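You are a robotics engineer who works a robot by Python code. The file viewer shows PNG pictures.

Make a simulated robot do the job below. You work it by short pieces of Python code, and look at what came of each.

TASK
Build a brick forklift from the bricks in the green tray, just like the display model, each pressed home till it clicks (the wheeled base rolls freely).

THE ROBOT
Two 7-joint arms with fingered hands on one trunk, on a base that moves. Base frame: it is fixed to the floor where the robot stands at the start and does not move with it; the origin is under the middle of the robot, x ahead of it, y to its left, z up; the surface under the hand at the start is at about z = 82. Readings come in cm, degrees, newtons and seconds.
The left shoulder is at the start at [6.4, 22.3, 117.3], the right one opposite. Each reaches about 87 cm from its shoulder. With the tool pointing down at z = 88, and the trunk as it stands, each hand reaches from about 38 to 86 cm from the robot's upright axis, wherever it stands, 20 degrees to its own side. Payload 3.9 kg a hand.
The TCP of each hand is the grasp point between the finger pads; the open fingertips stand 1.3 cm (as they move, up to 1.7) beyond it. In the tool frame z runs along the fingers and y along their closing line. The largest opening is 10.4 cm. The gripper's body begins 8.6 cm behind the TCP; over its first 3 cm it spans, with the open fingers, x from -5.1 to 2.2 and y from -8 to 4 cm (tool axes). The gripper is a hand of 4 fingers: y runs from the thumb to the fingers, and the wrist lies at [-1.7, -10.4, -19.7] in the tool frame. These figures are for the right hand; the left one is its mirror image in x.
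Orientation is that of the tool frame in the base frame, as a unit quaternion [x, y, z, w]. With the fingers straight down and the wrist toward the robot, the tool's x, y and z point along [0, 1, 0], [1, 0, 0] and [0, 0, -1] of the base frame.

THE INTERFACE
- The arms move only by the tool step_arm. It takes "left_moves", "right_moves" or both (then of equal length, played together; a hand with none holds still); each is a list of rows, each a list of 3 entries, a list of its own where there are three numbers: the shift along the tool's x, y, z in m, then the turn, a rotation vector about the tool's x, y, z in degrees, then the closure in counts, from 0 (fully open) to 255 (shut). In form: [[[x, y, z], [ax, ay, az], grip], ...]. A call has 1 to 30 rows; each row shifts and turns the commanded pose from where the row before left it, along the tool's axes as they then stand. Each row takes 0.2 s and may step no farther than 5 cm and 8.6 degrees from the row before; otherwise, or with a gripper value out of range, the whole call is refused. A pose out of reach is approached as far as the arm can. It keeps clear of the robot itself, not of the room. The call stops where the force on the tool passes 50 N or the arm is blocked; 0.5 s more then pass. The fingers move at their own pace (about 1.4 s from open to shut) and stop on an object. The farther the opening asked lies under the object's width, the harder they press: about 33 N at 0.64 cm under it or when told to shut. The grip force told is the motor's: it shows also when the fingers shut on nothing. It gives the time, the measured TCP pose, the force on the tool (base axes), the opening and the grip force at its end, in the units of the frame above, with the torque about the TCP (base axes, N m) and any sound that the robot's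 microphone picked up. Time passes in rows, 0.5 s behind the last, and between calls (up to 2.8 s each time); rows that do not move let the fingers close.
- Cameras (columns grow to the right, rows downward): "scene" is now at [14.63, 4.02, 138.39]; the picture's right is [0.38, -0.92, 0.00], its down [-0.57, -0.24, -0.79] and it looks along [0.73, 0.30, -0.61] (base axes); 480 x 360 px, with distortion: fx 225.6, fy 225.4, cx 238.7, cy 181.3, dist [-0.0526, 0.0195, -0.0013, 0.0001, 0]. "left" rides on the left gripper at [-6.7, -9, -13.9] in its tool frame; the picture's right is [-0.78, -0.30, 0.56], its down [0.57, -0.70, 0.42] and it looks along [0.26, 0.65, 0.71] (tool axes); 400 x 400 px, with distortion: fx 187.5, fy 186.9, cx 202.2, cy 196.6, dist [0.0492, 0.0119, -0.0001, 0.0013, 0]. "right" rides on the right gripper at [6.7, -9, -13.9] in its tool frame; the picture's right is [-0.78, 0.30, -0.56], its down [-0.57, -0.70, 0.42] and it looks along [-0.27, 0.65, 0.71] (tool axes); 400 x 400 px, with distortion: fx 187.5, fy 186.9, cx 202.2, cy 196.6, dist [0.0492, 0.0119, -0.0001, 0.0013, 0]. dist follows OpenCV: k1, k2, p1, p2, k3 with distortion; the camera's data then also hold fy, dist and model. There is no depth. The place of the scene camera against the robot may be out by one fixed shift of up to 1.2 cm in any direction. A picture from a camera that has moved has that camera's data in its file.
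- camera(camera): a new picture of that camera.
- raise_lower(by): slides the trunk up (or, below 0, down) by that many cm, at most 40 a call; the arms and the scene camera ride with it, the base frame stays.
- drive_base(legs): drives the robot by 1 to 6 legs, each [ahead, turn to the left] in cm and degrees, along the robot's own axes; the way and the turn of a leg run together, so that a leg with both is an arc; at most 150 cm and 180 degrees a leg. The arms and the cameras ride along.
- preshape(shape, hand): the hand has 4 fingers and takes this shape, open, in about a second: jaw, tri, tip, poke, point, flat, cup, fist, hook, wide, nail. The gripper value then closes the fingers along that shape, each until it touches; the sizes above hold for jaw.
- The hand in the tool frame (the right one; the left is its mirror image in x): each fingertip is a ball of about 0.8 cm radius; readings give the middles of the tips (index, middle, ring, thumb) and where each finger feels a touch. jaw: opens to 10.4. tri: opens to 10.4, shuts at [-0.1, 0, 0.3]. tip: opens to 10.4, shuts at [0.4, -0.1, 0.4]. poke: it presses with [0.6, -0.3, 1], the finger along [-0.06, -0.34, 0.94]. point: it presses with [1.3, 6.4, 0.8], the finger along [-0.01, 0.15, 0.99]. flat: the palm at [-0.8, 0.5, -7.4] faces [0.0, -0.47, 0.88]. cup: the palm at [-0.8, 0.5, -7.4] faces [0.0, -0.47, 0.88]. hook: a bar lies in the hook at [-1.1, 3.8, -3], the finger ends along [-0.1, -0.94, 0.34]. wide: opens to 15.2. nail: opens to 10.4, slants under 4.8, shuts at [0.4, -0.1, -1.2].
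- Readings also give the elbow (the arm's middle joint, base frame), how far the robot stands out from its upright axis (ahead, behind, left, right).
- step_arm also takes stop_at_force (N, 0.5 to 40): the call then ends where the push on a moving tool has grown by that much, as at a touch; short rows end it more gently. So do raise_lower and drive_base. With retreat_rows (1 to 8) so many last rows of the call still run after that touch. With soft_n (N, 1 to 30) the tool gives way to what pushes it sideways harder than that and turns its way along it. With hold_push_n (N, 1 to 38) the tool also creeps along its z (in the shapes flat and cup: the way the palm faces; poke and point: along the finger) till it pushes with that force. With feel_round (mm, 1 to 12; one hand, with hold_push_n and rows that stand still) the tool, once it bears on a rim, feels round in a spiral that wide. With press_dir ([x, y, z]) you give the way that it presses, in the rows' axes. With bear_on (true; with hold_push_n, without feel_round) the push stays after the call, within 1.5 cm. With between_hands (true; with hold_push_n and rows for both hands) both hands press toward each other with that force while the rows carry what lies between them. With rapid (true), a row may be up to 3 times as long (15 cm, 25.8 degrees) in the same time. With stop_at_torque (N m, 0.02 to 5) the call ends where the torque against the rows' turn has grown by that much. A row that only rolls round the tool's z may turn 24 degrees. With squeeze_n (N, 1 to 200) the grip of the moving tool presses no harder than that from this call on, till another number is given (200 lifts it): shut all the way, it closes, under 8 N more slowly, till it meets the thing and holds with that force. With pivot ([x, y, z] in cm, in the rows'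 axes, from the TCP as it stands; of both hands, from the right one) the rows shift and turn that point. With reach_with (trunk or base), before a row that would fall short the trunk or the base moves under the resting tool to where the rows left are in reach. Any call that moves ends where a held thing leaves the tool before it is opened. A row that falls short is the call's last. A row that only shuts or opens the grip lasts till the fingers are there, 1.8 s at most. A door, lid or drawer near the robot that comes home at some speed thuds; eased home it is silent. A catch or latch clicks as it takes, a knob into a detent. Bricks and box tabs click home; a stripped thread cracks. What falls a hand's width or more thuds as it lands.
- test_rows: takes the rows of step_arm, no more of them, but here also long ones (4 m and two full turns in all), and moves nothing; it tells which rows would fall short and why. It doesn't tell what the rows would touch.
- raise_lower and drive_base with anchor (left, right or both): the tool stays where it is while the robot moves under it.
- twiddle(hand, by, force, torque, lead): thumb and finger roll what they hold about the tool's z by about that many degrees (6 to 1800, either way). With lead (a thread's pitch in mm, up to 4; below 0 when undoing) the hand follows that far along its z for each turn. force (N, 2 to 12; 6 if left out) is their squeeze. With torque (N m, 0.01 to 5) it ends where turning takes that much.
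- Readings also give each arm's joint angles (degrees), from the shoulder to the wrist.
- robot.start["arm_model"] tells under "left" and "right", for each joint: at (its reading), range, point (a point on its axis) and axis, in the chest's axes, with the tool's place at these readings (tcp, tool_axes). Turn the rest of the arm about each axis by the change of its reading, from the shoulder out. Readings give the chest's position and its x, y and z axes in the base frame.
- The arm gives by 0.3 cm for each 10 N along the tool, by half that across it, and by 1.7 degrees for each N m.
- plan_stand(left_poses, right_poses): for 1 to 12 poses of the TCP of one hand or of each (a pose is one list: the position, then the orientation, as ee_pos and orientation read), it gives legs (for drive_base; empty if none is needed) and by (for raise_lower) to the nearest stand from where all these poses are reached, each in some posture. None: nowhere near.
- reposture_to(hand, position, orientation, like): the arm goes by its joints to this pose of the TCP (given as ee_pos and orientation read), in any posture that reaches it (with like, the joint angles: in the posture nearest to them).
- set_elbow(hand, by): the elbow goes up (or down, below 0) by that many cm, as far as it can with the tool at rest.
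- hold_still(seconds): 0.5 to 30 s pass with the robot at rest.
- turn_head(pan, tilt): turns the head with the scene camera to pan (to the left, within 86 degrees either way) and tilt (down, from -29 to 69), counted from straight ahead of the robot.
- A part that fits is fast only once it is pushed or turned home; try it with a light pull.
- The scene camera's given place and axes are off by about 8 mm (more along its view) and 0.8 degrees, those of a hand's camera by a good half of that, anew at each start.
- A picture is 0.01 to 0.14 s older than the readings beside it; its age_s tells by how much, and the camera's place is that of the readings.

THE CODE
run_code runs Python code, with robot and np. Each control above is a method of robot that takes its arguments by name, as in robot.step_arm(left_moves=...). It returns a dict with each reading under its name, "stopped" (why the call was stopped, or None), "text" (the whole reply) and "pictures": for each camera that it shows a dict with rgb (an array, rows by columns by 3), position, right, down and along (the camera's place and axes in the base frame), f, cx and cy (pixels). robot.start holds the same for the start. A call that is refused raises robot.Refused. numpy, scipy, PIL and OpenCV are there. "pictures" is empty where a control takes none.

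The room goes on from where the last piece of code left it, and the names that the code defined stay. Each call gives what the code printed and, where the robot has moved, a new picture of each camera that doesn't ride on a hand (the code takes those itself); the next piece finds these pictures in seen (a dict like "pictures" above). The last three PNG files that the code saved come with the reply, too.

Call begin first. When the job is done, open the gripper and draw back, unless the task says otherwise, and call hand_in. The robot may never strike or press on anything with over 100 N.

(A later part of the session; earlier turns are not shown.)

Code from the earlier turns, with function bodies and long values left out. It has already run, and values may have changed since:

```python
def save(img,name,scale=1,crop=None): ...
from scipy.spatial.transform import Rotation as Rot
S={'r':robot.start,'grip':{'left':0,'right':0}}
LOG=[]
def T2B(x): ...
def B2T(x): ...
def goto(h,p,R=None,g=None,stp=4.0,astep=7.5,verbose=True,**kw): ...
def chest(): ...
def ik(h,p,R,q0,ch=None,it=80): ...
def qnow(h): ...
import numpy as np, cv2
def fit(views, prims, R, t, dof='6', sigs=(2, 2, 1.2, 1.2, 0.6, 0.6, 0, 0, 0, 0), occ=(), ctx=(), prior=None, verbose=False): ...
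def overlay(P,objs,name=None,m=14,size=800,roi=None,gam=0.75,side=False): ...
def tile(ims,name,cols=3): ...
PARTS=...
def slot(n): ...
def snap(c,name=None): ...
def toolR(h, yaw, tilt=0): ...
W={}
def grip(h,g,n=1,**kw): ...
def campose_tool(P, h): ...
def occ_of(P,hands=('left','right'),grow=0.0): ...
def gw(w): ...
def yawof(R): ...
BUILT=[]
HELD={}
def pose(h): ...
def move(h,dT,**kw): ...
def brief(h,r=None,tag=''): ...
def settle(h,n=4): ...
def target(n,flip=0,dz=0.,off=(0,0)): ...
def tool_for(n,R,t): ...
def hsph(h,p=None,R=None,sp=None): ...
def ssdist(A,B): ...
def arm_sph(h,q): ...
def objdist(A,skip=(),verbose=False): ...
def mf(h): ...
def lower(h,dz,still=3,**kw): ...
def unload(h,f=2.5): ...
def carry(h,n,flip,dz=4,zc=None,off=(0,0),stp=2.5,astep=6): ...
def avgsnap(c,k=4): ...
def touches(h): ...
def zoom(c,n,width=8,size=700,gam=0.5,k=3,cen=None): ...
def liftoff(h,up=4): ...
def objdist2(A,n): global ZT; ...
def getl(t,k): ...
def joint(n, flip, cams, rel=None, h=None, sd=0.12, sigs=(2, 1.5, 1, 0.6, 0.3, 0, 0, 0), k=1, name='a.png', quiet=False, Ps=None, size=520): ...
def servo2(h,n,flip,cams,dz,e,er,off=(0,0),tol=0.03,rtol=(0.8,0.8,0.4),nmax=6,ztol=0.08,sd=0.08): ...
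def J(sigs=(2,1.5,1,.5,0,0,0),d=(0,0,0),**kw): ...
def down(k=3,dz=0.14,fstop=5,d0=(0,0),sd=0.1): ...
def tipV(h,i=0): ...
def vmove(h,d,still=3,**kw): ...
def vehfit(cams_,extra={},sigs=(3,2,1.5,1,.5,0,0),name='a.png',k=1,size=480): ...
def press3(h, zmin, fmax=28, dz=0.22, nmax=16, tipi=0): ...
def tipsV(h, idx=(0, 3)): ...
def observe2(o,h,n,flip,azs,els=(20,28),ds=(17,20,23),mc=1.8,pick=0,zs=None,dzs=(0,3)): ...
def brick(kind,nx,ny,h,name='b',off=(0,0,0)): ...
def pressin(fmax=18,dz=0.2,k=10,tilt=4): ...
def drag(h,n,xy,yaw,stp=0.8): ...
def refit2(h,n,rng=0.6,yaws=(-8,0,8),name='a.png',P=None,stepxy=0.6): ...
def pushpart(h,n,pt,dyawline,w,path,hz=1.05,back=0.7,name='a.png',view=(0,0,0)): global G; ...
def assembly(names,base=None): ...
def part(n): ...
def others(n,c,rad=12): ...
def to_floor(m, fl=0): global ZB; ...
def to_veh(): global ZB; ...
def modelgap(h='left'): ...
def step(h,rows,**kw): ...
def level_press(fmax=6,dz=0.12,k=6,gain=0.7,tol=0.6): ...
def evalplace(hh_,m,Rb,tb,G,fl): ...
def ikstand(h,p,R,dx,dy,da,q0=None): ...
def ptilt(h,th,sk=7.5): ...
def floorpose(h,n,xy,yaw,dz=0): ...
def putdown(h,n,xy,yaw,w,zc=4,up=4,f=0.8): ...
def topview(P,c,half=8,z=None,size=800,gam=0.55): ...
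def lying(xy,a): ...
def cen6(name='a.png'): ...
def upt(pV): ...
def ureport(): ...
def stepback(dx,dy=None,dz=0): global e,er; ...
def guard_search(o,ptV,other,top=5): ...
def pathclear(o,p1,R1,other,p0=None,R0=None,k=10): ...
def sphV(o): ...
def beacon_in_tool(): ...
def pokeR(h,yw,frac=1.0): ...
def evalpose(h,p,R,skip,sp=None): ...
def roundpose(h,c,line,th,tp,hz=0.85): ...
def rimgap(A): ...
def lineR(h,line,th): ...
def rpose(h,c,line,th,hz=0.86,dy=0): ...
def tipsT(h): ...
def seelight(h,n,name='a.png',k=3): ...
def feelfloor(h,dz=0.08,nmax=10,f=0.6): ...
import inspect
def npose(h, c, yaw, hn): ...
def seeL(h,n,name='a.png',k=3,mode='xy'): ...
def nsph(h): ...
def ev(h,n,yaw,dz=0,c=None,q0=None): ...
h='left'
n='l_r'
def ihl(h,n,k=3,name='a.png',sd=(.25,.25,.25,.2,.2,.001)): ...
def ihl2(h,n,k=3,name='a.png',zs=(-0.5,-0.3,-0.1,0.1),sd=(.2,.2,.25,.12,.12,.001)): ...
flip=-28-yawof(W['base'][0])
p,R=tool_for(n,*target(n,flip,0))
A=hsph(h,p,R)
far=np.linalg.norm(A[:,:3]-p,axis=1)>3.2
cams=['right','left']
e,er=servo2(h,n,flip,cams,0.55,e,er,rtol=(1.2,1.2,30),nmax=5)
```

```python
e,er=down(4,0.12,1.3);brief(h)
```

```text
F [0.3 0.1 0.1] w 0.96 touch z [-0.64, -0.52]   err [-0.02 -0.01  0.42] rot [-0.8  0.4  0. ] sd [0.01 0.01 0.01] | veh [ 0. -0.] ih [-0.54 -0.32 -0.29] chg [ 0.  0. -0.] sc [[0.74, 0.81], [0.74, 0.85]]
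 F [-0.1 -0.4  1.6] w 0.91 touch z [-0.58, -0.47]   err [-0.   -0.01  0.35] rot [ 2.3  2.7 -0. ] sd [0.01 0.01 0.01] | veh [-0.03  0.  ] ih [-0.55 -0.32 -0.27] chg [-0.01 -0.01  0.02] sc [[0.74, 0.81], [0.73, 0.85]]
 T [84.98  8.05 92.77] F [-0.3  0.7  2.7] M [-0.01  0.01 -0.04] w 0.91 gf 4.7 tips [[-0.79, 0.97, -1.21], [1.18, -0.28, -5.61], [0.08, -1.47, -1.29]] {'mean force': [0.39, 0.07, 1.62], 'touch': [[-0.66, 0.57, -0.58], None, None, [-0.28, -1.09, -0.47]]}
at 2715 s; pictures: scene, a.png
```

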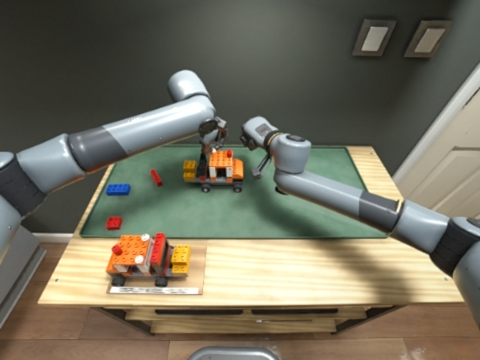

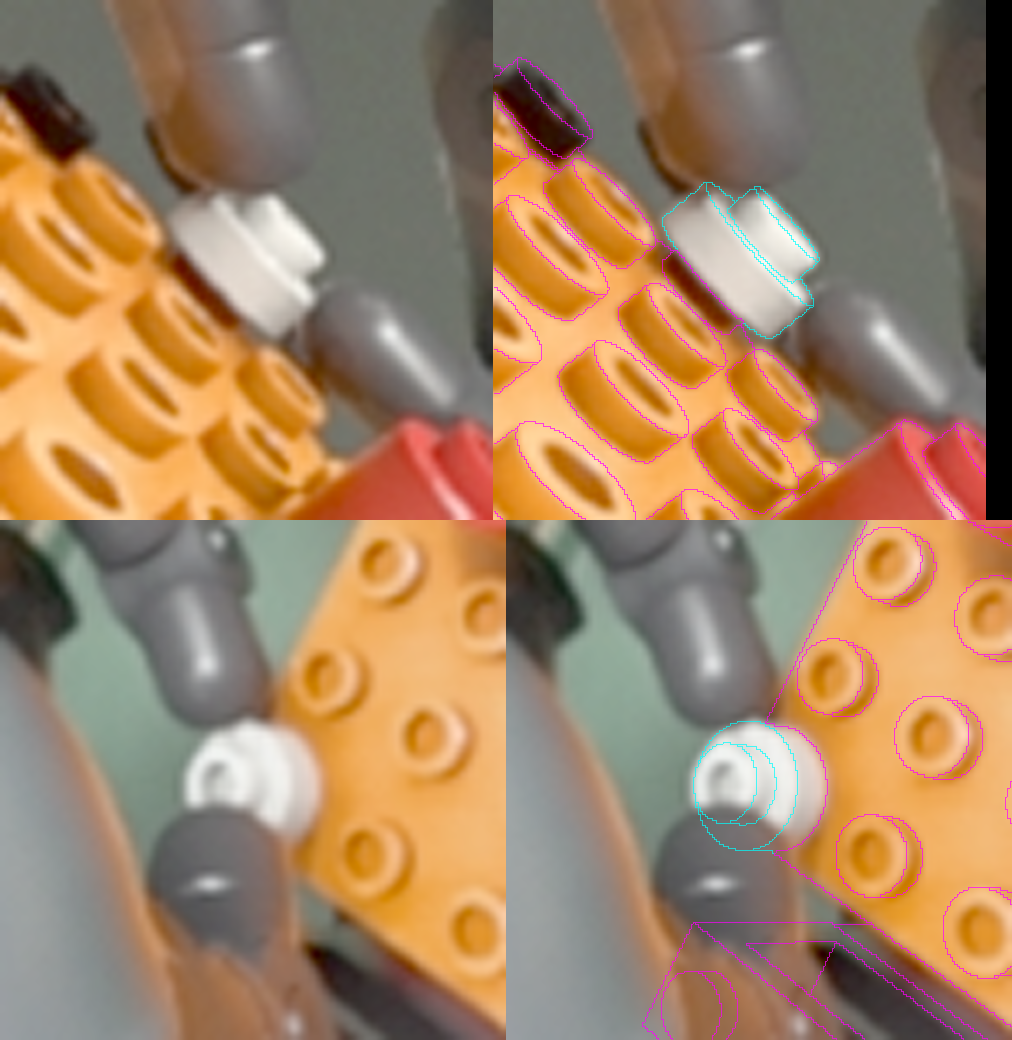

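```python
e,er=level_press(fmax=6,dz=0.1,k=4);brief(h)
```

```text
F [ 0.3 -1.1  3. ] dr [-1.6 -1.9 -0. ] w 0.91   err [0.01 0.   0.3 ] rot [ 1.1  0.9 -0. ] sd [0.02 0.01 0.01] | veh [ 0.05 -0.  ] ih [-0.53 -0.33 -0.27] chg [ 0.02 -0.   -0.01] sc [[0.73, 0.8], [0.73, 0.86]]
 F [ 0.3 -1.7  3.8] dr [-0.8 -0.6  0. ] w 0.93   err [0.01 0.   0.27] rot [-0.1  1.1  0. ] sd [0.02 0.02 0.01] | veh [-0.01  0.01] ih [-0.52 -0.33 -0.3 ] chg [ 0.01 -0.   -0.03] sc [[0.74, 0.74], [0.73, 0.84]]
 F [ 0.4 -1.   3.9] dr [ 0.  -0.8 -0. ] w 0.94   err [0.   0.01 0.26] rot [-0.2  1.4  0. ] sd [0.02 0.02 0.01] | veh [-0.04 -0.01] ih [-0.53 -0.33 -0.3 ] chg [-0.01 -0.    0.  ] sc [[0.74, 0.71], [0.73, 0.84]]
 F [0.4 0.2 3.7] dr [ 0. -1. -0.] w 0.94   err [0.01 0.01 0.11] rot [-0.2  0.3  0. ] sd [0.02 0.02 0.01] | veh [0.02 0.  ] ih [-0.52 -0.35 -0.3 ] chg [ 0.01 -0.02  0.  ] sc [[0.74, 0.72], [0.73, 0.84]]
 T [85.06  7.99 92.59] F [-0.6  0.7  3.4] M [-0.02  0.01  0.01] w 0.94 gf 5.4 tips [[-0.79, 0.97, -1.21], [1.18, -0.28, -5.61], [0.08, -1.47, -1.29]] {'mean force': [-0.33, 0.27, 3.73], 'touch': [[-0.71, 0.64, -0.51], None, None, [-0.25, -1.05, -0.55]]}
at 2720 s; pictures: scene, a.png
```

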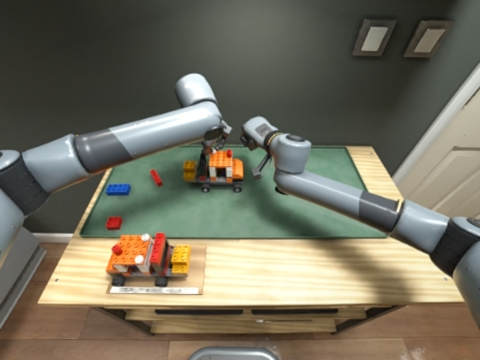

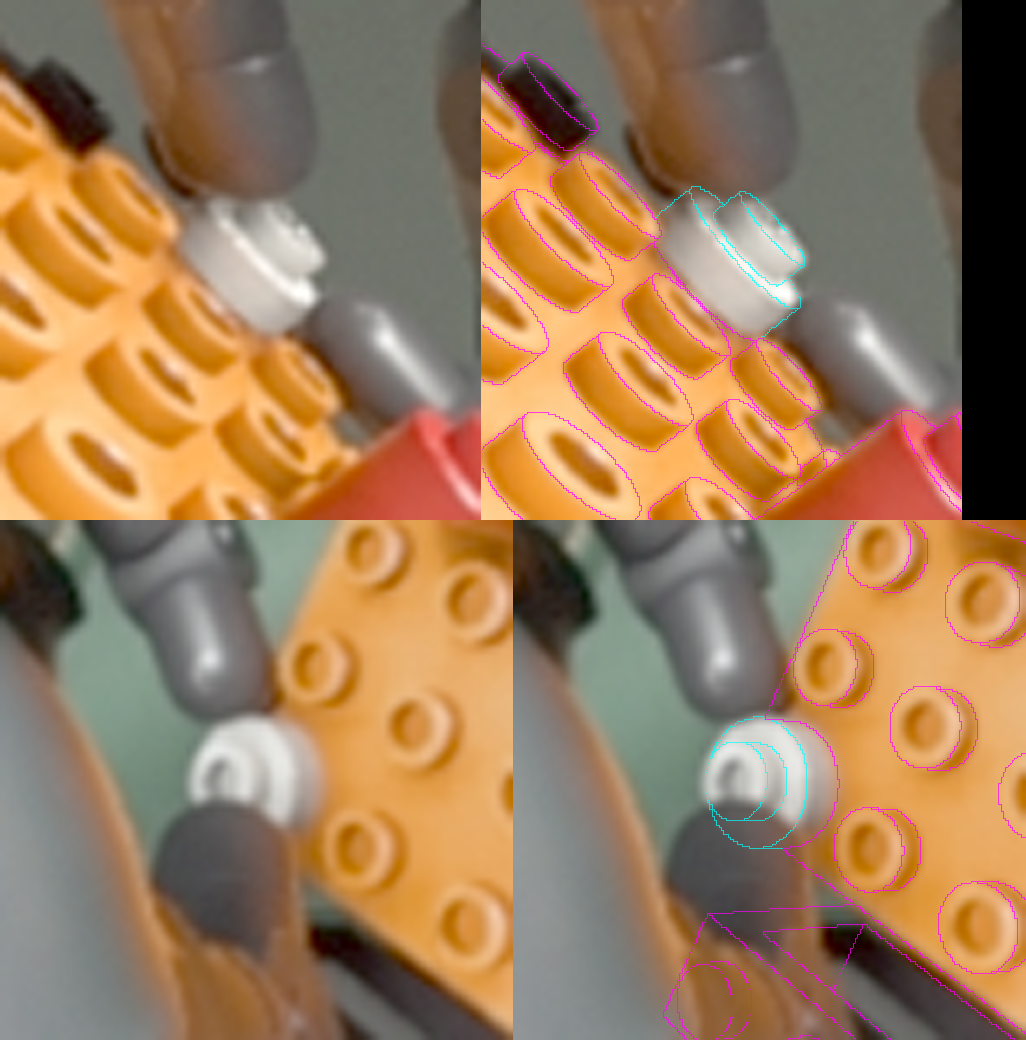

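```python
e,er=level_press(fmax=7,dz=0.1,k=4);brief(h)
```

```text
F [-0.  -0.3  4.9] dr [ 0. -0. -0.] w 0.94   err [ 0.01 -0.    0.09] rot [-1.   1.1  0. ] sd [0.02 0.02 0.01] | veh [-0.04  0.01] ih [-0.53 -0.37 -0.32] chg [-0.   -0.02 -0.02] sc [[0.74, 0.75], [0.73, 0.85]]
 F [ 0.1 -2.1  6.7] dr [ 0.7 -0.8 -0. ] w 0.98   err [0.   0.01 0.09] rot [-0.9  1.1  0. ] sd [0.02 0.02 0.01] | veh [ 0.05 -0.01] ih [-0.54 -0.4  -0.34] chg [-0.02 -0.02 -0.02] sc [[0.74, 0.76], [0.73, 0.82]]
 F [-0.1 -3.   6.6] dr [ 0.6 -0.8 -0. ] w 0.99   err [0.01 0.   0.08] rot [-1.3  1.3  0. ] sd [0.02 0.02 0.01] | veh [-0.06  0.  ] ih [-0.54 -0.4  -0.32] chg [ 0.01 -0.    0.02] sc [[0.74, 0.74], [0.73, 0.83]]
 F [-0.2 -2.6  8.6] dr [ 0.9 -0.9 -0. ] w 1.02   err [0.   0.01 0.09] rot [-1.3  1.4  0. ] sd [0.02 0.02 0.01] | veh [0.03 0.  ] ih [-0.55 -0.44 -0.34] chg [-0.02 -0.04 -0.02] sc [[0.74, 0.73], [0.74, 0.83]]
 T [85.09  7.9  92.49] F [2.5 0.1 7.4] M [-0.11 -0.02  0.02] w 1.02 gf 4.7 tips [[-0.83, 0.96, -1.23], [1.18, -0.28, -5.61], [0.04, -1.56, -1.2]] {'mean force': [2.52, 0.83, 8.63], 'touch': [[-1.19, 0.76, -0.57], None, None, [-0.3, -1.19, -0.51]]}
at 2724 s; pictures: scene, a.png
```

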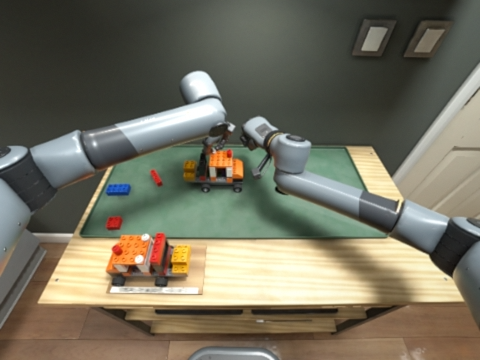

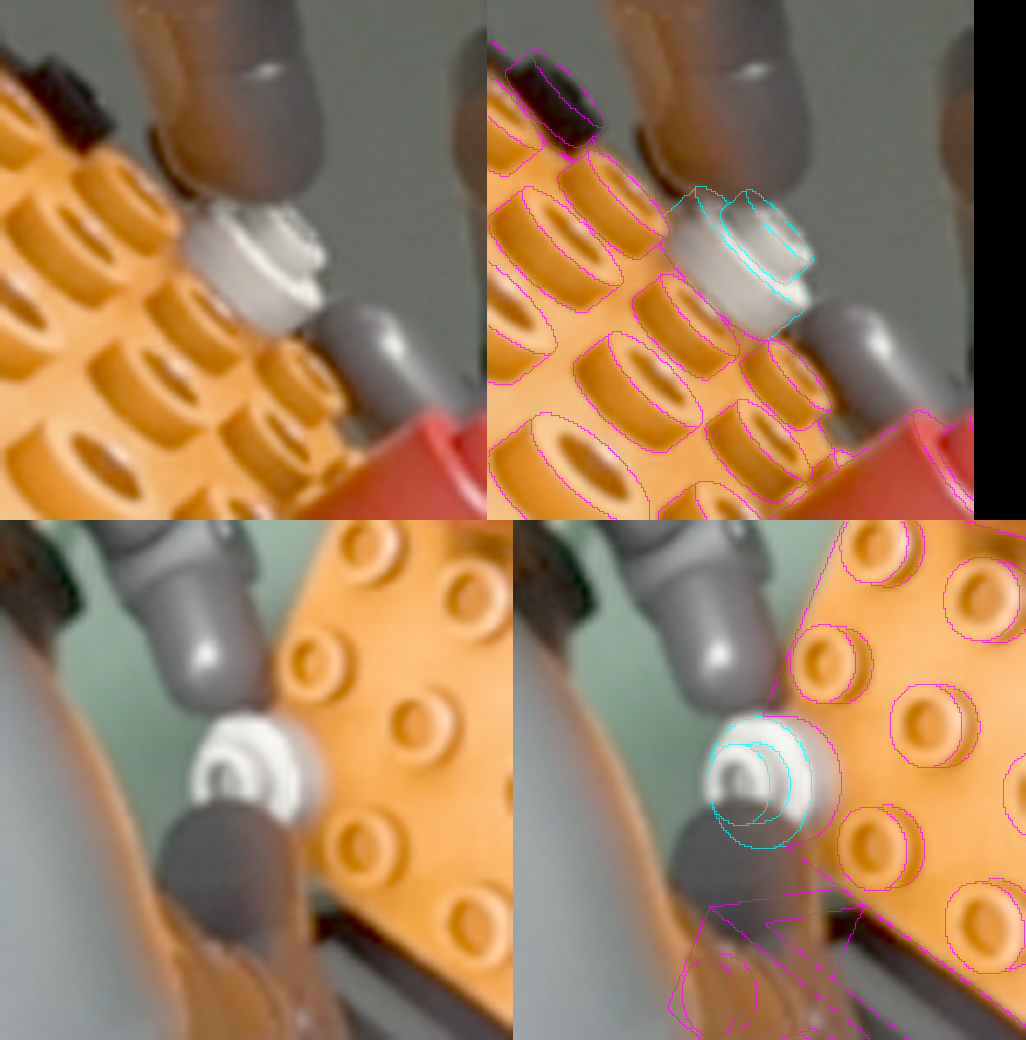

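```python
print([getl(t,'heard') for t in LOG[-25:] if getl(t,'heard')])
unload(h,1.0);brief(h)
r=grip(h,gw(1.6),3,squeeze_n=3);r=settle(h,3);brief(h,r)
e,er=J(sigs=(1,.5,0,0,0),sd=0.3)
```

```text
[]
 T [85.    8.08 92.69] F [-0.2 -0.2  2.3] M [-0.02 -0.02  0.01] w 0.94 gf 2.9 tips [[-0.78, 0.98, -1.22], [1.1, -0.28, -5.28], [0.04, -1.56, -1.2]] {'mean force': [-0.07, 0.05, 1.45], 'touch': [[-0.9, 0.69, -0.57], None, None, [-0.33, -1.08, -0.54]]} 
 T [85.    8.08 92.69] F [-0.2 -0.2  2.3] M [-0.02 -0.02  0.01] w 0.94 gf 2.9 tips [[-0.78, 0.98, -1.22], [1.1, -0.28, -5.28], [0.04, -1.56, -1.2]] {'mean force': [-0.07, 0.05, 1.45], 'touch': [[-0.9, 0.69, -0.57], None, None, [-0.33, -1.08, -0.54]]} 
 T [85.03  8.03 92.68] F [-0.4 -0.4  1.1] M [-0.03  0.   -0.05] w 1.55 gf 0.0 tips [[-0.79, 1.25, -1.2], [1.18, -0.41, -5.34], [0.02, -1.74, -1.33]] {'mean force': [0.03, 0.21, 1.62], 'touch': [[-1.28, 1.12, -0.53], None, None, None]} 
  err [0.02 0.01 0.12] rot [ 1.9 -3.7  0. ] sd [0.02 0.02 0.01] | veh [-0.12  0.  ] ih [-0.62 -0.23 -0.28] chg [-0.07  0.2   0.06] sc [[0.74, 0.7], [0.74, 0.83]]
at 2729 s; pictures: scene, a.png
```

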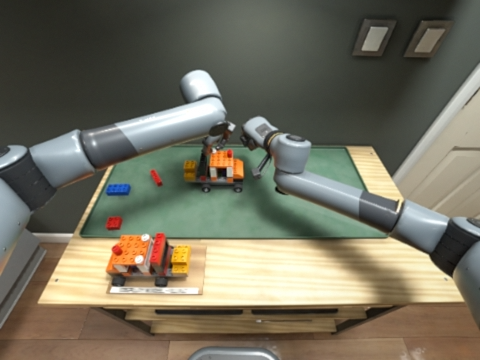

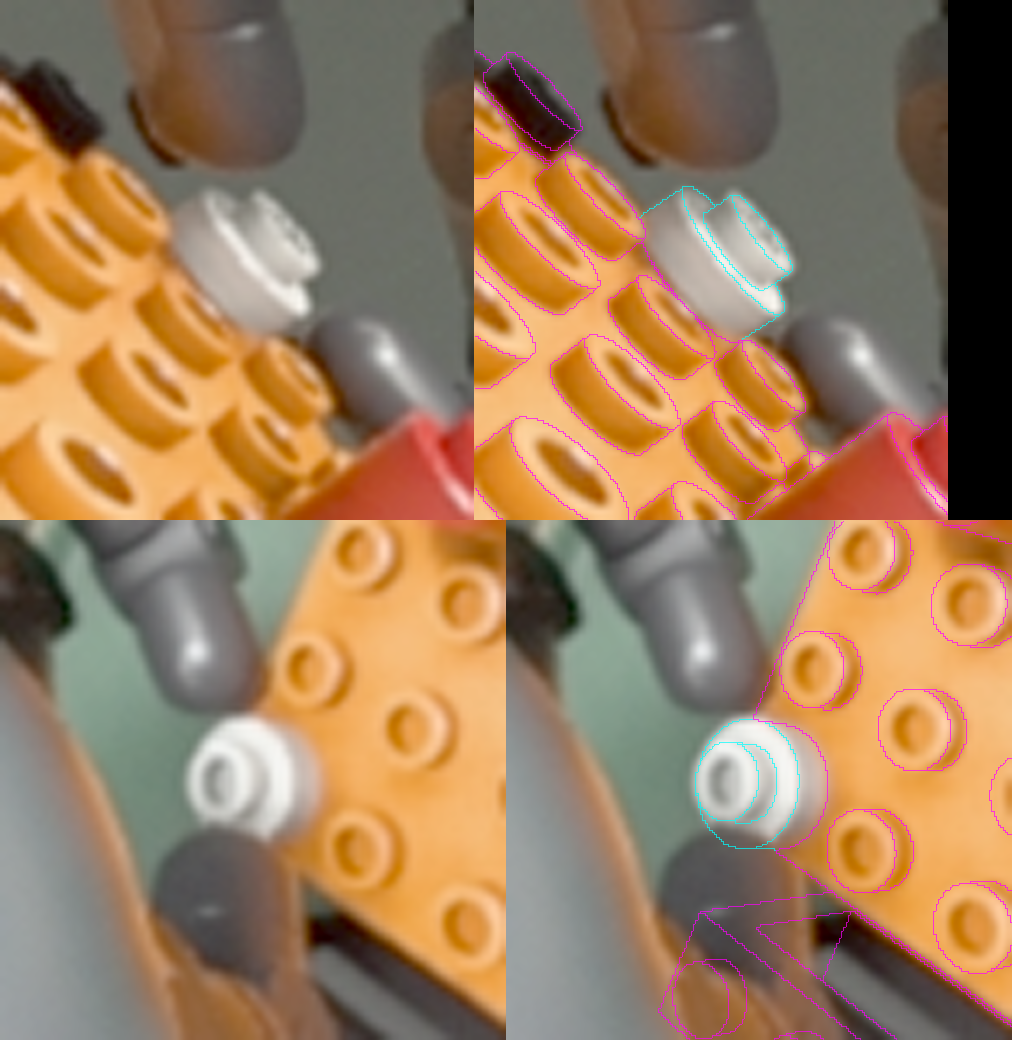

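```python
HELD.pop(n,None)
lower(h,-0.4,still=4);print(touches(h),mf(h))
lower(h,-1.0,still=4);print(touches(h),mf(h))
r=grip(h,255,squeeze_n=5);settle(h,4);brief(h)
vehfit(cams,extra={n:0.1},name=None);Rb,tb=W['base']
print(tipV(h,0),tipV(h,3),slot(n))
tile([zoom('right',n,width=6,size=520,cen=target(n)[1]+[0,0,1.2]),zoom('left',n,width=6,size=520,cen=target(n)[1]+[0,0,1.2])],'a.png',2)
```

```text
[] [ 0.02  0.39 -0.36]
[] [ 0.14 -0.08 -0.14]
 T [84.94  7.92 94.  ] F [ 0.5 -0.8  0. ] M [ 0.02 -0.02 -0.02] w 0.0 gf 4.7 tips [[-0.72, 0.28, -1.24], [1.12, -0.29, -5.53], [-0.01, -0.85, -1.32]] {'mean force': [-0.15, 0.03, -0.2]} 
  veh right [81.91  4.95 85.68] yaw 91.5 [0.66]
  veh left [82.17  5.09 85.68] yaw 91.5 [0.7]
[ 1.8  -3.12  9.3 ] [ 2.89 -2.51  9.77] [ 2.4  -2.4   7.04]
at 2733 s; pictures: scene, a.png
```

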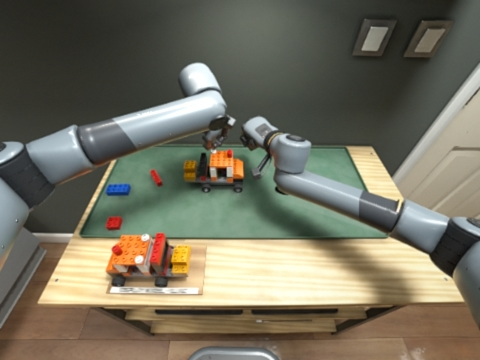

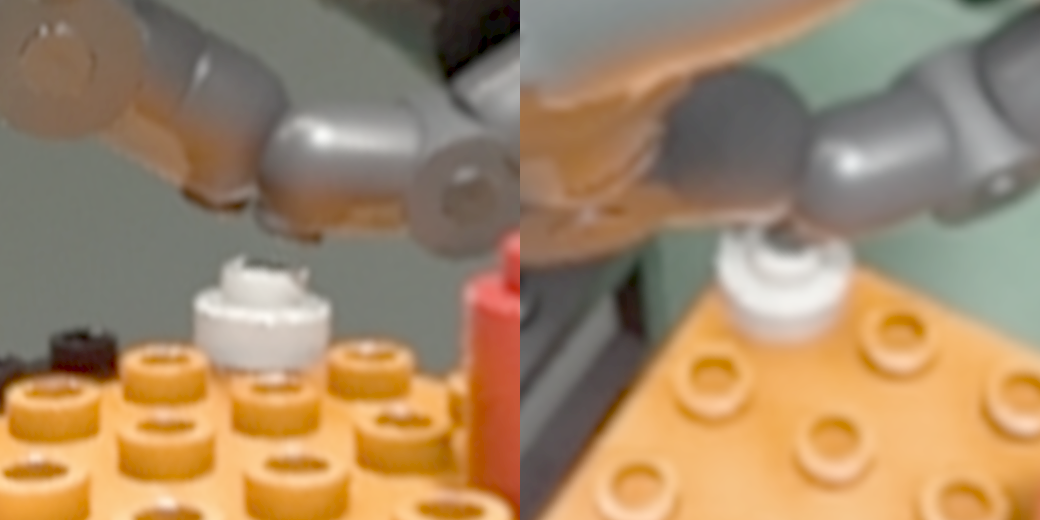

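```python
vehfit(['left'],extra={n:0.1},name=None);Rb,tb=W['base']
R=toolR(h,-28);ft=np.array(S['r'][h+'_fingertips']);c=(ft[0]+ft[3])/2+[-0.1,0,0]
p=tb+Rb@(slot(n)+[0,0,1.1+0.9+0.45])-R@c
print(B2T(p),B2T(pose(h)[0]),np.degrees(Rot.from_matrix(R@pose(h)[1].T).magnitude()),ssdist(np.r_[hsph(h,p,R)],hsph('right')))
goto(h,p,R,stop_at_force=2,astep=3);settle(h,3);print(tipV(h,0),tipV(h,3),S['r'][h+'_fingertips'])
tile([zoom('right',n,width=6,size=520,cen=target(n)[1]+[0,0,1.2]),zoom('left',n,width=6,size=520,cen=target(n)[1]+[0,0,1.2])],'a.png',2)
```

```text
veh left [82.17  5.09 85.68] yaw 91.5 [0.7]
[84.98  7.83 93.89] [84.97  7.99 94.08] 17.492310434285592 4.713200449108531
left at T [85.01  7.86 93.9 ] err 0.04 0.0 F [-0.4, 0.9, -0.2] w 0.0
[ 1.93 -2.85  9.5 ] [ 3.1  -2.22  9.58] [[-0.72, 0.28, -1.24], [1.11, -0.22, -5.57], [2.99, -0.56, -6.37], [-0.01, -0.85, -1.32]]
at 2736 s; pictures: scene, a.png
```

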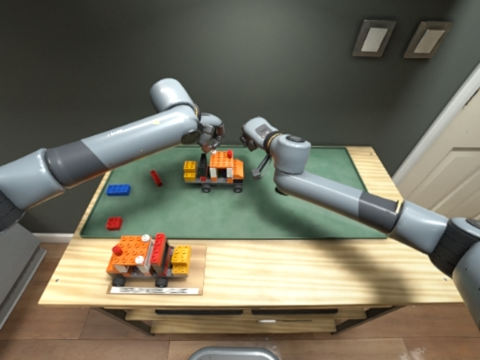

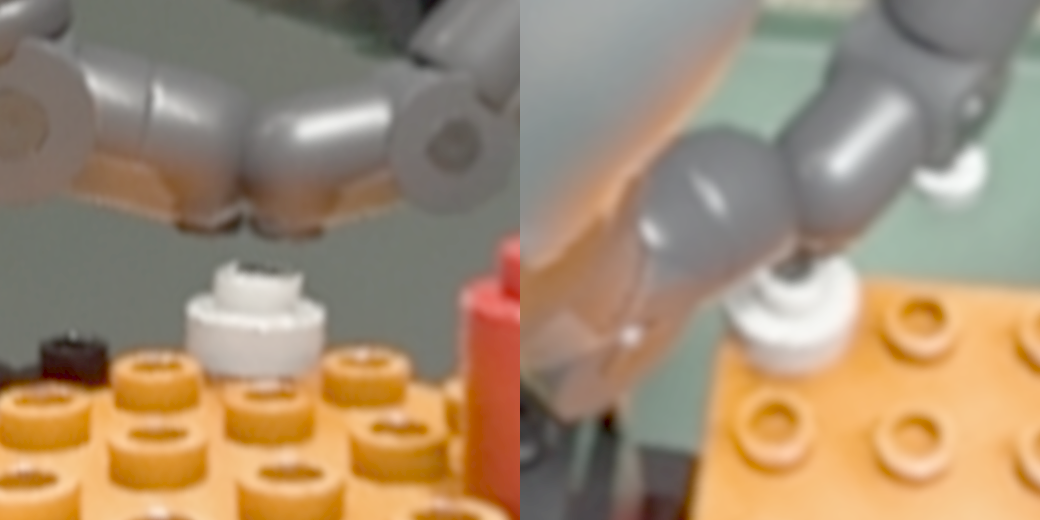

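```python
vmove(h,[-0.05,-0.03,-0.25],still=3)
out=press3(h,8.55,fmax=8,dz=0.11,nmax=10)
tile([zoom('right',n,width=6,size=520,cen=target(n)[1]+[0,0,1.2]),zoom('left',n,width=6,size=520,cen=target(n)[1]+[0,0,1.2])],'a.png',2)
```

```text
F [-0.2 -0.2 -0.5] tipV [ 1.84 -2.91  8.98] w 0.0 touch [] [] 
  F [0.2 0.2 1. ] tipV [ 1.82 -2.91  8.94] w 0.0 touch [] [] 
  F [ 0.3 -0.4  1.7] tipV [ 1.82 -2.9   8.93] w 0.0 touch [] [] 
  F [-0.2  0.5  2.9] tipV [ 1.79 -2.93  9.04] w 0.0 touch [] [] 
  F [0.7 0.1 4. ] tipV [ 1.97 -2.69  8.86] w 0.0 touch [] [] 
  EXTRA {'heard': 'click'}
  F [-0.2  0.3  4.9] tipV [ 1.83 -2.78  8.8 ] w 0.0 touch [] ['heard: click']
at 2741 s; pictures: scene, a.png
```

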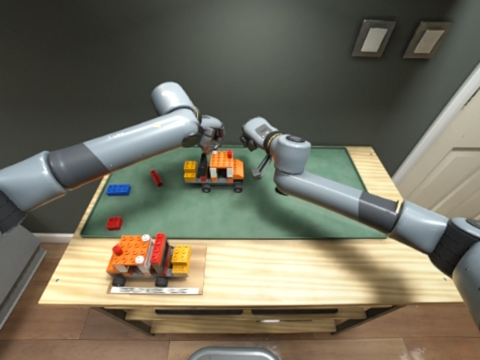

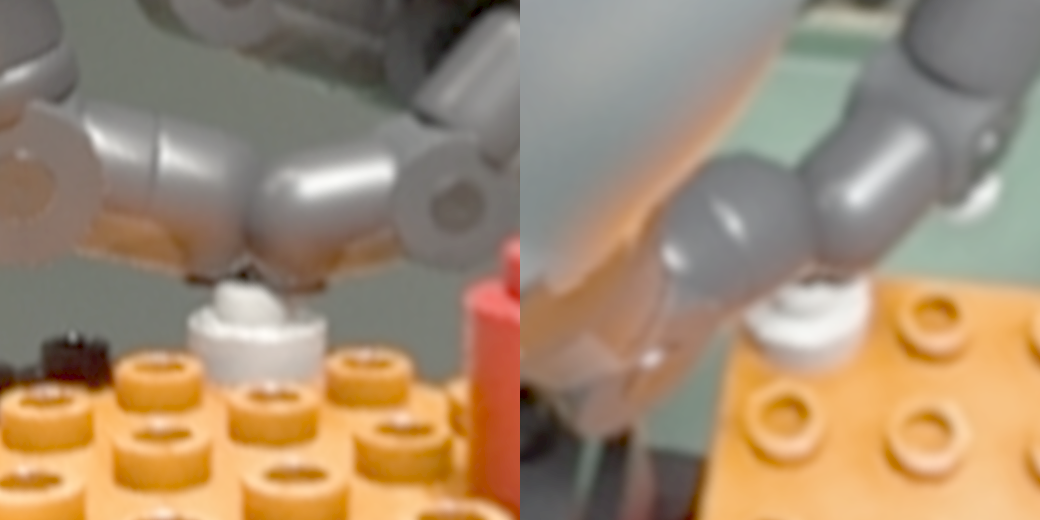

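```python
liftoff(h,4);BUILT.append(n);W[n]=(np.eye(3),np.zeros(3))
print([getl(t,'heard') for t in LOG[-25:] if getl(t,'heard')])
vehfit(cams,name='b.png')
save(zoom('right',n,width=9,size=700,cen=target(n)[1]+[0,0,0.2]),'a.png')
```

```text
T [85.08  7.75 93.31] F [ 0.2 -0.2  1.5] M [-0.02 -0.    0.  ] w 0.0 gf 5.1 tips [[-0.7, 0.17, -1.21], [1.11, -0.22, -5.57], [-0.01, -0.83, -1.39]] {'mean force': [-0.15, -0.07, 1.31]} 
['click']
  veh right [81.91  4.99 85.68] yaw 91.6 [0.66]
  veh left [82.15  5.01 85.68] yaw 91.4 [0.75]
at 2748 s; pictures: scene, b.png, a.png
```

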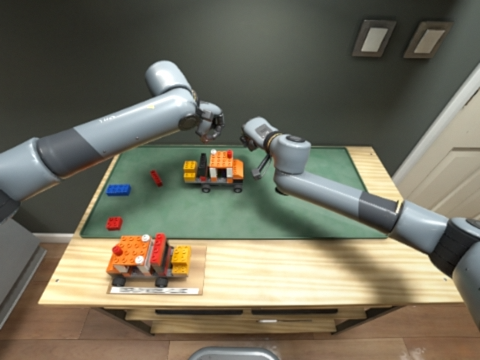

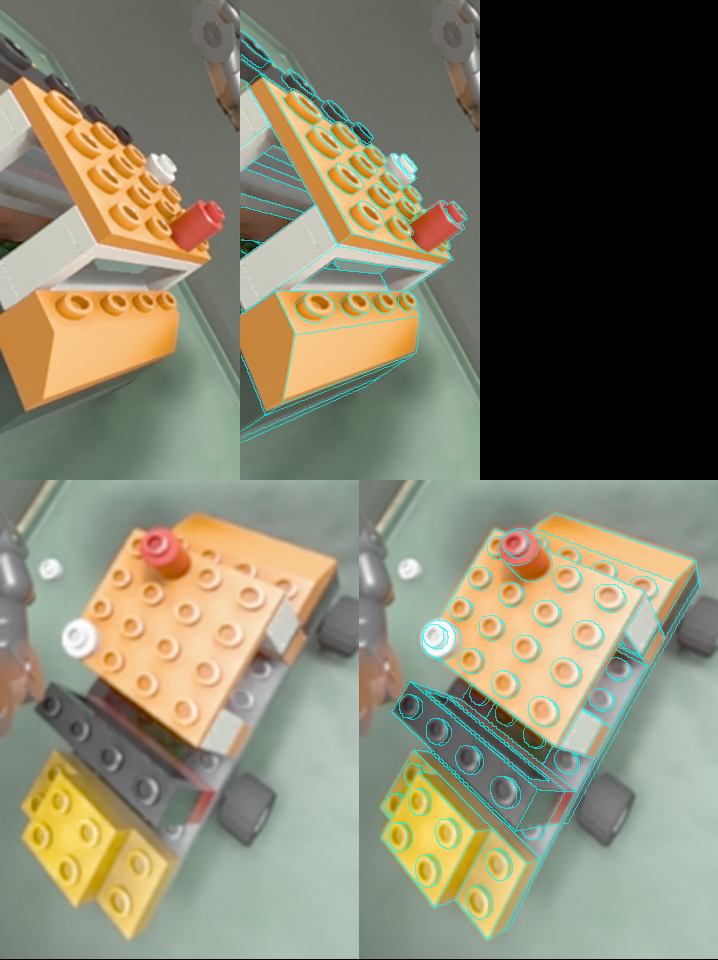

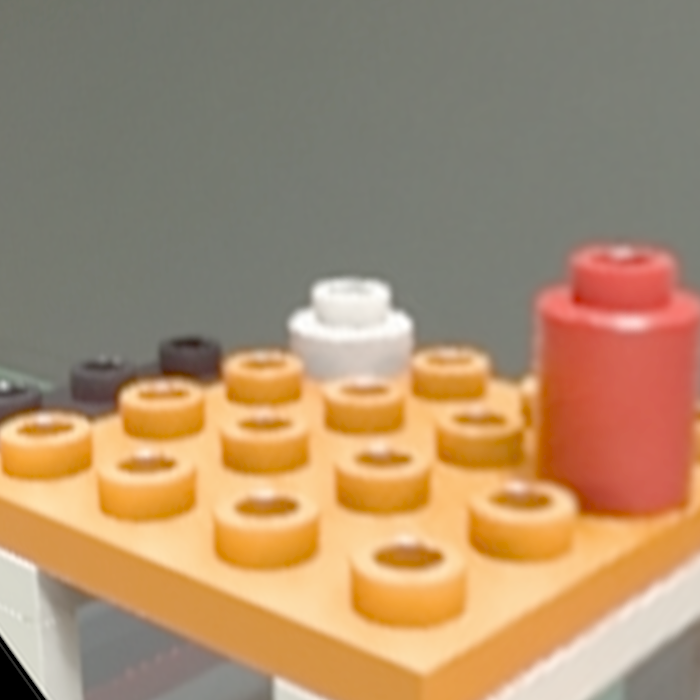

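```python
for m in ('y24','y22','kwin','r14b','r14a','g_l','k14','k24','o14b','roof'): print(m,PARTS[m],slot(m))
Wb=W['base'];c0,A0=chest()
for sh in (0,-4,-6,-8,-10):
    W['base']=(Wb[0],Wb[1]+Wb[0]@[sh,0,0]);print(sh)
    for yaw in (-45,-52): ev('left','l_l',yaw)
W['base']=Wb
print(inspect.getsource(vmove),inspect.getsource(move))
```

```text
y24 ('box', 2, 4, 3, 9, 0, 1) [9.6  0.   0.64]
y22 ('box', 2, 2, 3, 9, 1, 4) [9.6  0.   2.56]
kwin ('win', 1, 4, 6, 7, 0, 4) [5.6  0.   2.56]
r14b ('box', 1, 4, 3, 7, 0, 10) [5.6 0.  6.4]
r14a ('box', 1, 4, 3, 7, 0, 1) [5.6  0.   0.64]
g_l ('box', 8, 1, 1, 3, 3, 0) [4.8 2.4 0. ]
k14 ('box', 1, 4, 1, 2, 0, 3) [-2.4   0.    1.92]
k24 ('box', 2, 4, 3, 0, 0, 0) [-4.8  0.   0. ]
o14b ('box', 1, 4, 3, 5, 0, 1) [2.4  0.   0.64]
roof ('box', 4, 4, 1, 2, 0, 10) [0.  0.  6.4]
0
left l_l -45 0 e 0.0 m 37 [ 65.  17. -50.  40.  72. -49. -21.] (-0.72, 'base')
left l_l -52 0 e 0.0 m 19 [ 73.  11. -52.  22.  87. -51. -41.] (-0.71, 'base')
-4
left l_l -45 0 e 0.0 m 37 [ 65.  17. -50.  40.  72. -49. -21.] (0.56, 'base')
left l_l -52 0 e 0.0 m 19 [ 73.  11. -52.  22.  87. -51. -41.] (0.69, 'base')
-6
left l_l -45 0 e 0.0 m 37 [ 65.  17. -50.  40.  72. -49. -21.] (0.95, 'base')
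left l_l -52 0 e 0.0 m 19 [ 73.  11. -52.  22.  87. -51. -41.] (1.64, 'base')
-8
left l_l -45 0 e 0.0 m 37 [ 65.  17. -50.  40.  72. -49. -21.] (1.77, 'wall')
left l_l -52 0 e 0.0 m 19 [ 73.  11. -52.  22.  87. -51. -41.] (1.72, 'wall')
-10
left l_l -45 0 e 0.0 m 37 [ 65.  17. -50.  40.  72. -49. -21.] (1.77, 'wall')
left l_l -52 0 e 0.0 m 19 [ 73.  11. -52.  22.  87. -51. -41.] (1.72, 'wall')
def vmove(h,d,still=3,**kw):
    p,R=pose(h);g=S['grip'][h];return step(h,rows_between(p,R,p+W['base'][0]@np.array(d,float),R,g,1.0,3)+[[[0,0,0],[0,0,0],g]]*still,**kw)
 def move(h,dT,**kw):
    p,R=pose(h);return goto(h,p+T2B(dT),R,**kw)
at 2748 s; pictures: none, as the robot has not moved
```

```python
move('right',[0,-8,6],verbose=False);goto('right',T2B([80,-28,101]),toolR('right',30));print(B2T(S['r']['right_elbow']))
h='left';R=toolR(h,0);ft=np.array(S['r'][h+'_fingertips']);c=(ft[0]+ft[3])/2
Rb,tb=W['base'];p=tb+Rb@np.array([11.2+2.6,0,1.6])-R@c
A=hsph(h,p,R);print(B2T(p),objdist(A),ik(h,p,R,qnow(h)))
goto(h,np.r_[p[:2],98],R);goto(h,p,R,stop_at_force=2);settle(h,2);print(tipV(h,0),tipV(h,3),B2T(S['r']['left_elbow']))
vehfit(['left'])
```

```text
right at T [ 80.06 -28.09 101.  ] err 0.10 0.3 F [-0.5, 0.8, -0.3] w 0.0
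[ 39.6  -48.1  124.98]
[81.82 19.15 86.02] (np.float64(1.0678607268956761), 'base') (array([ 39.47,  57.98, -53.98, 108.88,  33.09, -64.99,  62.28]), np.float64(3.24492357673484e-14), np.float64(35.119883393018824))
left at T [81.84 19.21 97.95] err 0.08 0.1 F [0.0, -1.1, 0.0] w 0.0
left at T [81.81 19.19 86.03] err 0.04 0.1 F [-0.1, 0.5, -0.2] w 0.0
[13.51 -0.53  1.62] [14.25  0.59  1.68] [ 44.89  43.81 108.32]
  veh left [82.2   4.9  85.68] yaw 91.6 [0.68]
at 2758 s; pictures: scene, a.png
```

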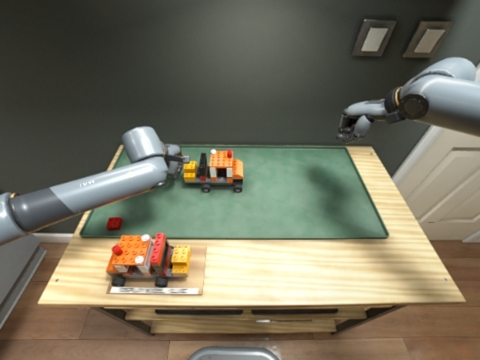

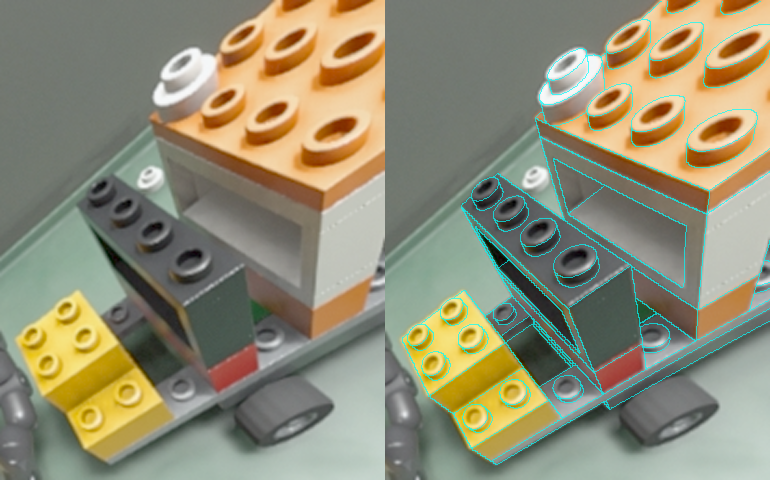

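```python
p,R=pose(h);Rb,tb=W['base'];pe=p+Rb@[-9,0,0];q=ik(h,pe,R,qnow(h))[0];print(objdist(arm_sph(h,q)),modelgap(h))
r=goto(h,p+Rb@[-4.5,0,0],stp=0.25,stop_at_force=2.5);print(modelgap(h),r.get('heard'),touches(h))
if not r['stopped']:
    r=goto(h,pe,stp=0.22,stop_at_force=2.5);print(modelgap(h),r.get('heard'),touches(h))
settle(h,6);W['base']=(Rb,tb+Rb@[-8.2,0,0]);vehfit(['left'],sigs=(6,4,3,2,1.5,1,.5,0,0))
```

```text
(np.float64(3.733328201156027), 'model') 5.592916694434516
left at T [82.04 14.62 86.02] err 0.12 0.1 F [0.6, 0.0, 0.5] w 0.0
4.756875707029511 None []
left at T [82.   10.22 86.01] err 0.08 0.0 F [0.4, -0.1, 0.3] w 0.0
4.082702306567327 None []
  veh left [82.26 -2.94 85.68] yaw 91.4 [0.7]
at 2768 s; pictures: scene, a.png
```

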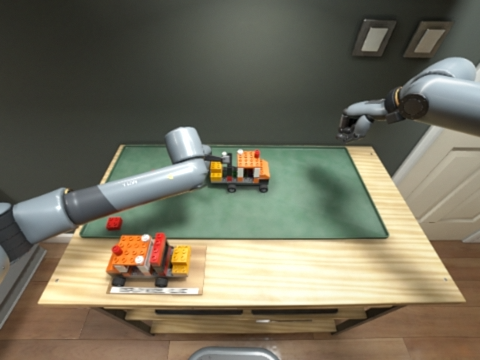

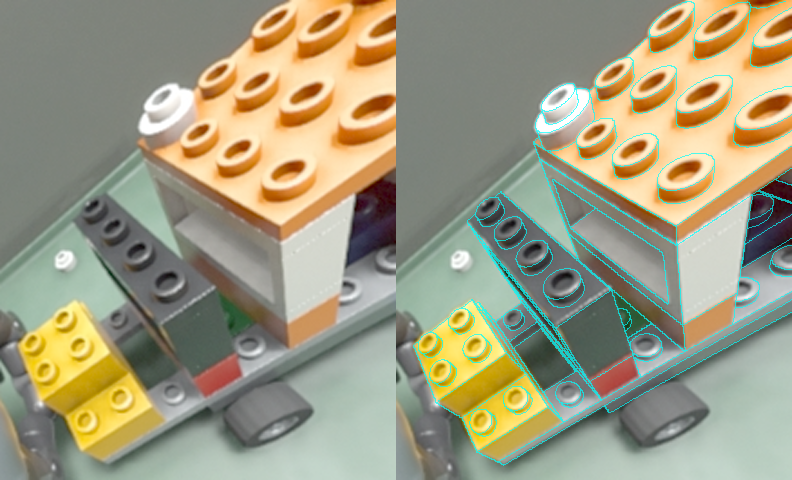

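```python
n='l_l';vmove(h,[2.5,0,0]);move(h,[0,0,11],verbose=False)
grip(h,gw(2.8),squeeze_n=5)
p,R=npose(h,W[n][1],-49,0);print(evalpose(h,p,R,n,nsph(h)))
goto(h,np.r_[p[:2],96],R);goto(h,p+[0,0,3.0],R,stop_at_force=3);settle(h,3)
print(S['r'][h+'_fingertips'],S['r'][h+'_gripper_width'],B2T(S['r'][h+'_elbow']),qnow(h),modelgap(h))
d=seeL(h,n)
```

```text
(0.0, 33, (1.74, 'wall'), 6.7, 0.2)
left at T [95.7   5.44 95.94] err 0.11 0.2 F [0.0, 0.4, 0.1] w 2.77
left at T [95.76  5.53 85.13] err 0.02 0.2 F [0.5, 0.7, 0.0] w 2.77
[[-0.87, 2.16, -1.26], [1.12, -0.39, -4.64], [2.91, -0.79, -5.45], [-0.02, -2.28, -1.31]] 2.77 [ 56.57  24.45 109.76] [ 68.8  22.  -56.3  43.9  80.7 -50.9 -22.8] 8.252211951227736
  light [95.29  5.34 82.5 ] from tips mid [ 0.03  0.07 -3.87] [0.83]
at 2779 s; pictures: scene, a.png
```

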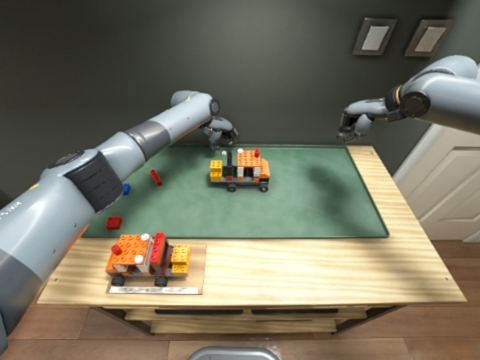

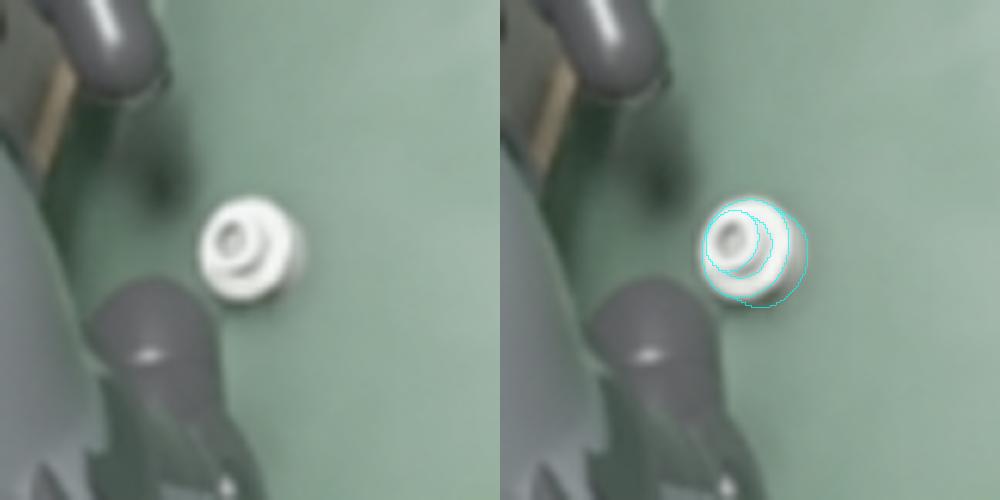

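```python
def cenL(h,n,tp=(-0.46,-0.12),dz=0,name='a.png'):
    P=avgsnap(h,3);R2,t2,inf=fit([P],part(n),*W[n],'xy',sigs=(2,1.5,1,.5,0,0),occ=occ_of(P));W[n]=(R2,t2);p,R=campose_tool(P,h);tt=R.T@(t2-p)
    print('  in tool',tt,B2T(t2),inf['sc'])
    if name: overlay(P,[(part(n),R2,t2)],name,m=30,size=500,side=True,gam=0.6)
    return R@np.r_[tt[:2]-tp,0]*[1,1,0]
p,R=npose(h,W[n][1],-49,0)
goto(h,p+[0,0,1.2],R,stop_at_force=3);settle(h,3);d=cenL(h,n)
goto(h,pose(h)[0]+d*0.85+[0,0,-0.85],stop_at_force=2);settle(h,3);d=cenL(h,n);print(d,tipsT(h),mf(h),touches(h))
```

```text
left at T [95.73  5.57 83.32] err 0.04 0.1 F [0.3, -0.4, -0.2] w 2.77
  in tool [-0.34 -0.1   0.87] [95.35  5.25 82.5 ] [0.78]
left at T [95.8   5.61 82.44] err 0.04 0.1 F [-0.7, -0.4, -0.1] w 2.77
  in tool [-0.47 -0.04 -0.02] [95.38  5.31 82.5 ] [0.74]
[ 0.07 -0.05 -0.  ] (array([96.52,  3.37, 83.64]), array([94.27,  7.29, 83.69])) [ 0.14  0.13 -0.1 ] []
at 2782 s; pictures: scene, a.png
```

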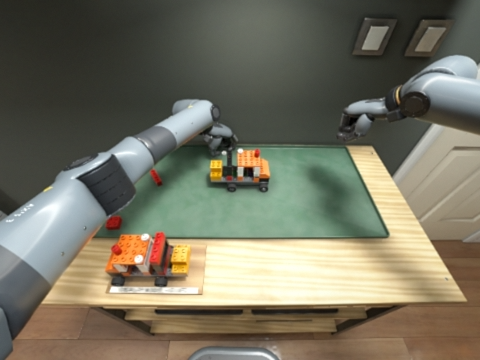

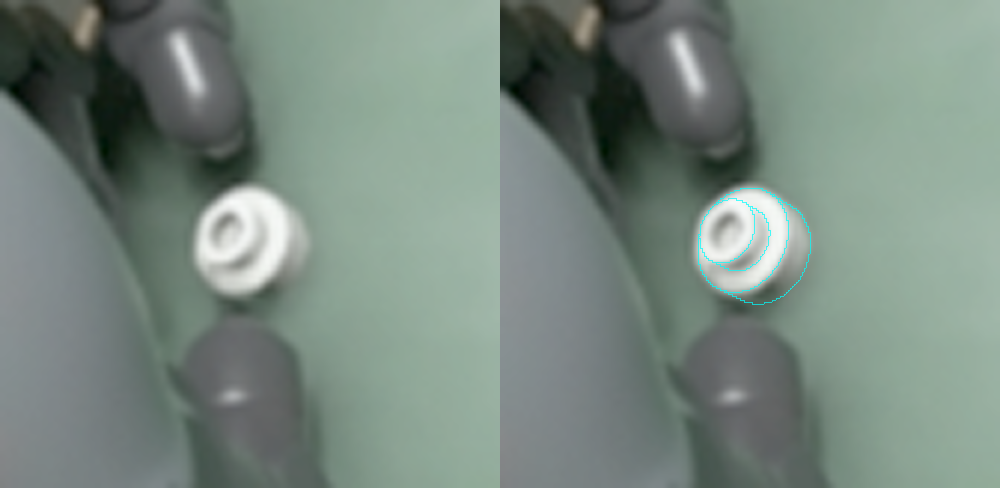

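```python
g=S['grip'][h];Z=[[0,0,0],[0,0,0]]
r=step(h,[Z+[g]]*6,hold_push_n=3);brief(h,r,'down');cenL(h,n,name=None)
r=step(h,[Z+[255]]*8,hold_push_n=3,squeeze_n=5);brief(h,r,'shut');cenL(h,n,name='b.png')
if 0.85<r[h+'_gripper_width']<1.5 and len(touches(h))==2:
    P=snap(h);p,R=campose_tool(P,h);HELD[n]=(h,R.T@W[n][0],R.T@(W[n][1]-p))
    r=step(h,[[[0,0,-0.008],[0,0,0],255]]*2+[Z+[255]]*4,squeeze_n=5);brief(h,r,'lift');ihl2(h,n)
```

```text
down T [95.88  5.66 82.  ] F [ 0.7 -0.2  3.8] M [-0.02  0.02  0.  ] w 2.82 gf 0.1 tips [[-0.87, 2.16, -1.26], [1.12, -0.39, -4.64], [-0.02, -2.28, -1.31]] {'mean force': [-0.23, 0.18, 1.39], 'touch': [[-1.08, 1.81, -0.38], None, None, [-0.6, -1.78, -0.33]]} 
  in tool [-0.47 -0.04 -0.42] [95.24  5.27 82.5 ] [0.75]
shut T [95.82  5.57 81.92] F [ 0.3 -0.8  2.4] M [0.01 0.03 0.02] w 1.1 gf 5.0 tips [[-0.82, 1.07, -1.2], [1.11, -0.23, -5.35], [-0.11, -1.62, -1.42]] {'mean force': [0.28, -0.67, 2.92], 'touch': [[-0.6, 0.62, -0.81], None, None, [-0.22, -0.97, -1.17]]} 
  in tool [-0.33 -0.25 -0.43] [95.3   5.58 82.5 ] [0.8]
lift T [95.73  5.6  83.28] F [ 0.2 -0.2 -0.2] M [-0.   -0.01  0.  ] w 0.96 gf 5.3 tips [[-0.7, 0.96, -1.27], [1.12, -0.21, -5.62], [-0.04, -1.61, -1.36]] {'mean force': [-0.16, 0.05, -0.03], 'touch': [[-0.36, 0.55, -0.61], None, None, [-0.19, -0.99, -0.65]]} 
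  in tool [-0.39 -0.35 -0.39] axis [ 0.01 -0.09 -1.  ] [0.84]
  in tool [-0.36 -0.32 -0.34] axis [ 0.   -0.08 -1.  ] [0.84]
  in tool [-0.33 -0.27 -0.27] axis [ 0.02 -0.1  -1.  ] [0.85]
  in tool [-0.39 -0.37  0.  ] axis [-0.05 -0.05 -1.  ] [0.66]
at 2787 s; pictures: scene, b.png, a.png
```

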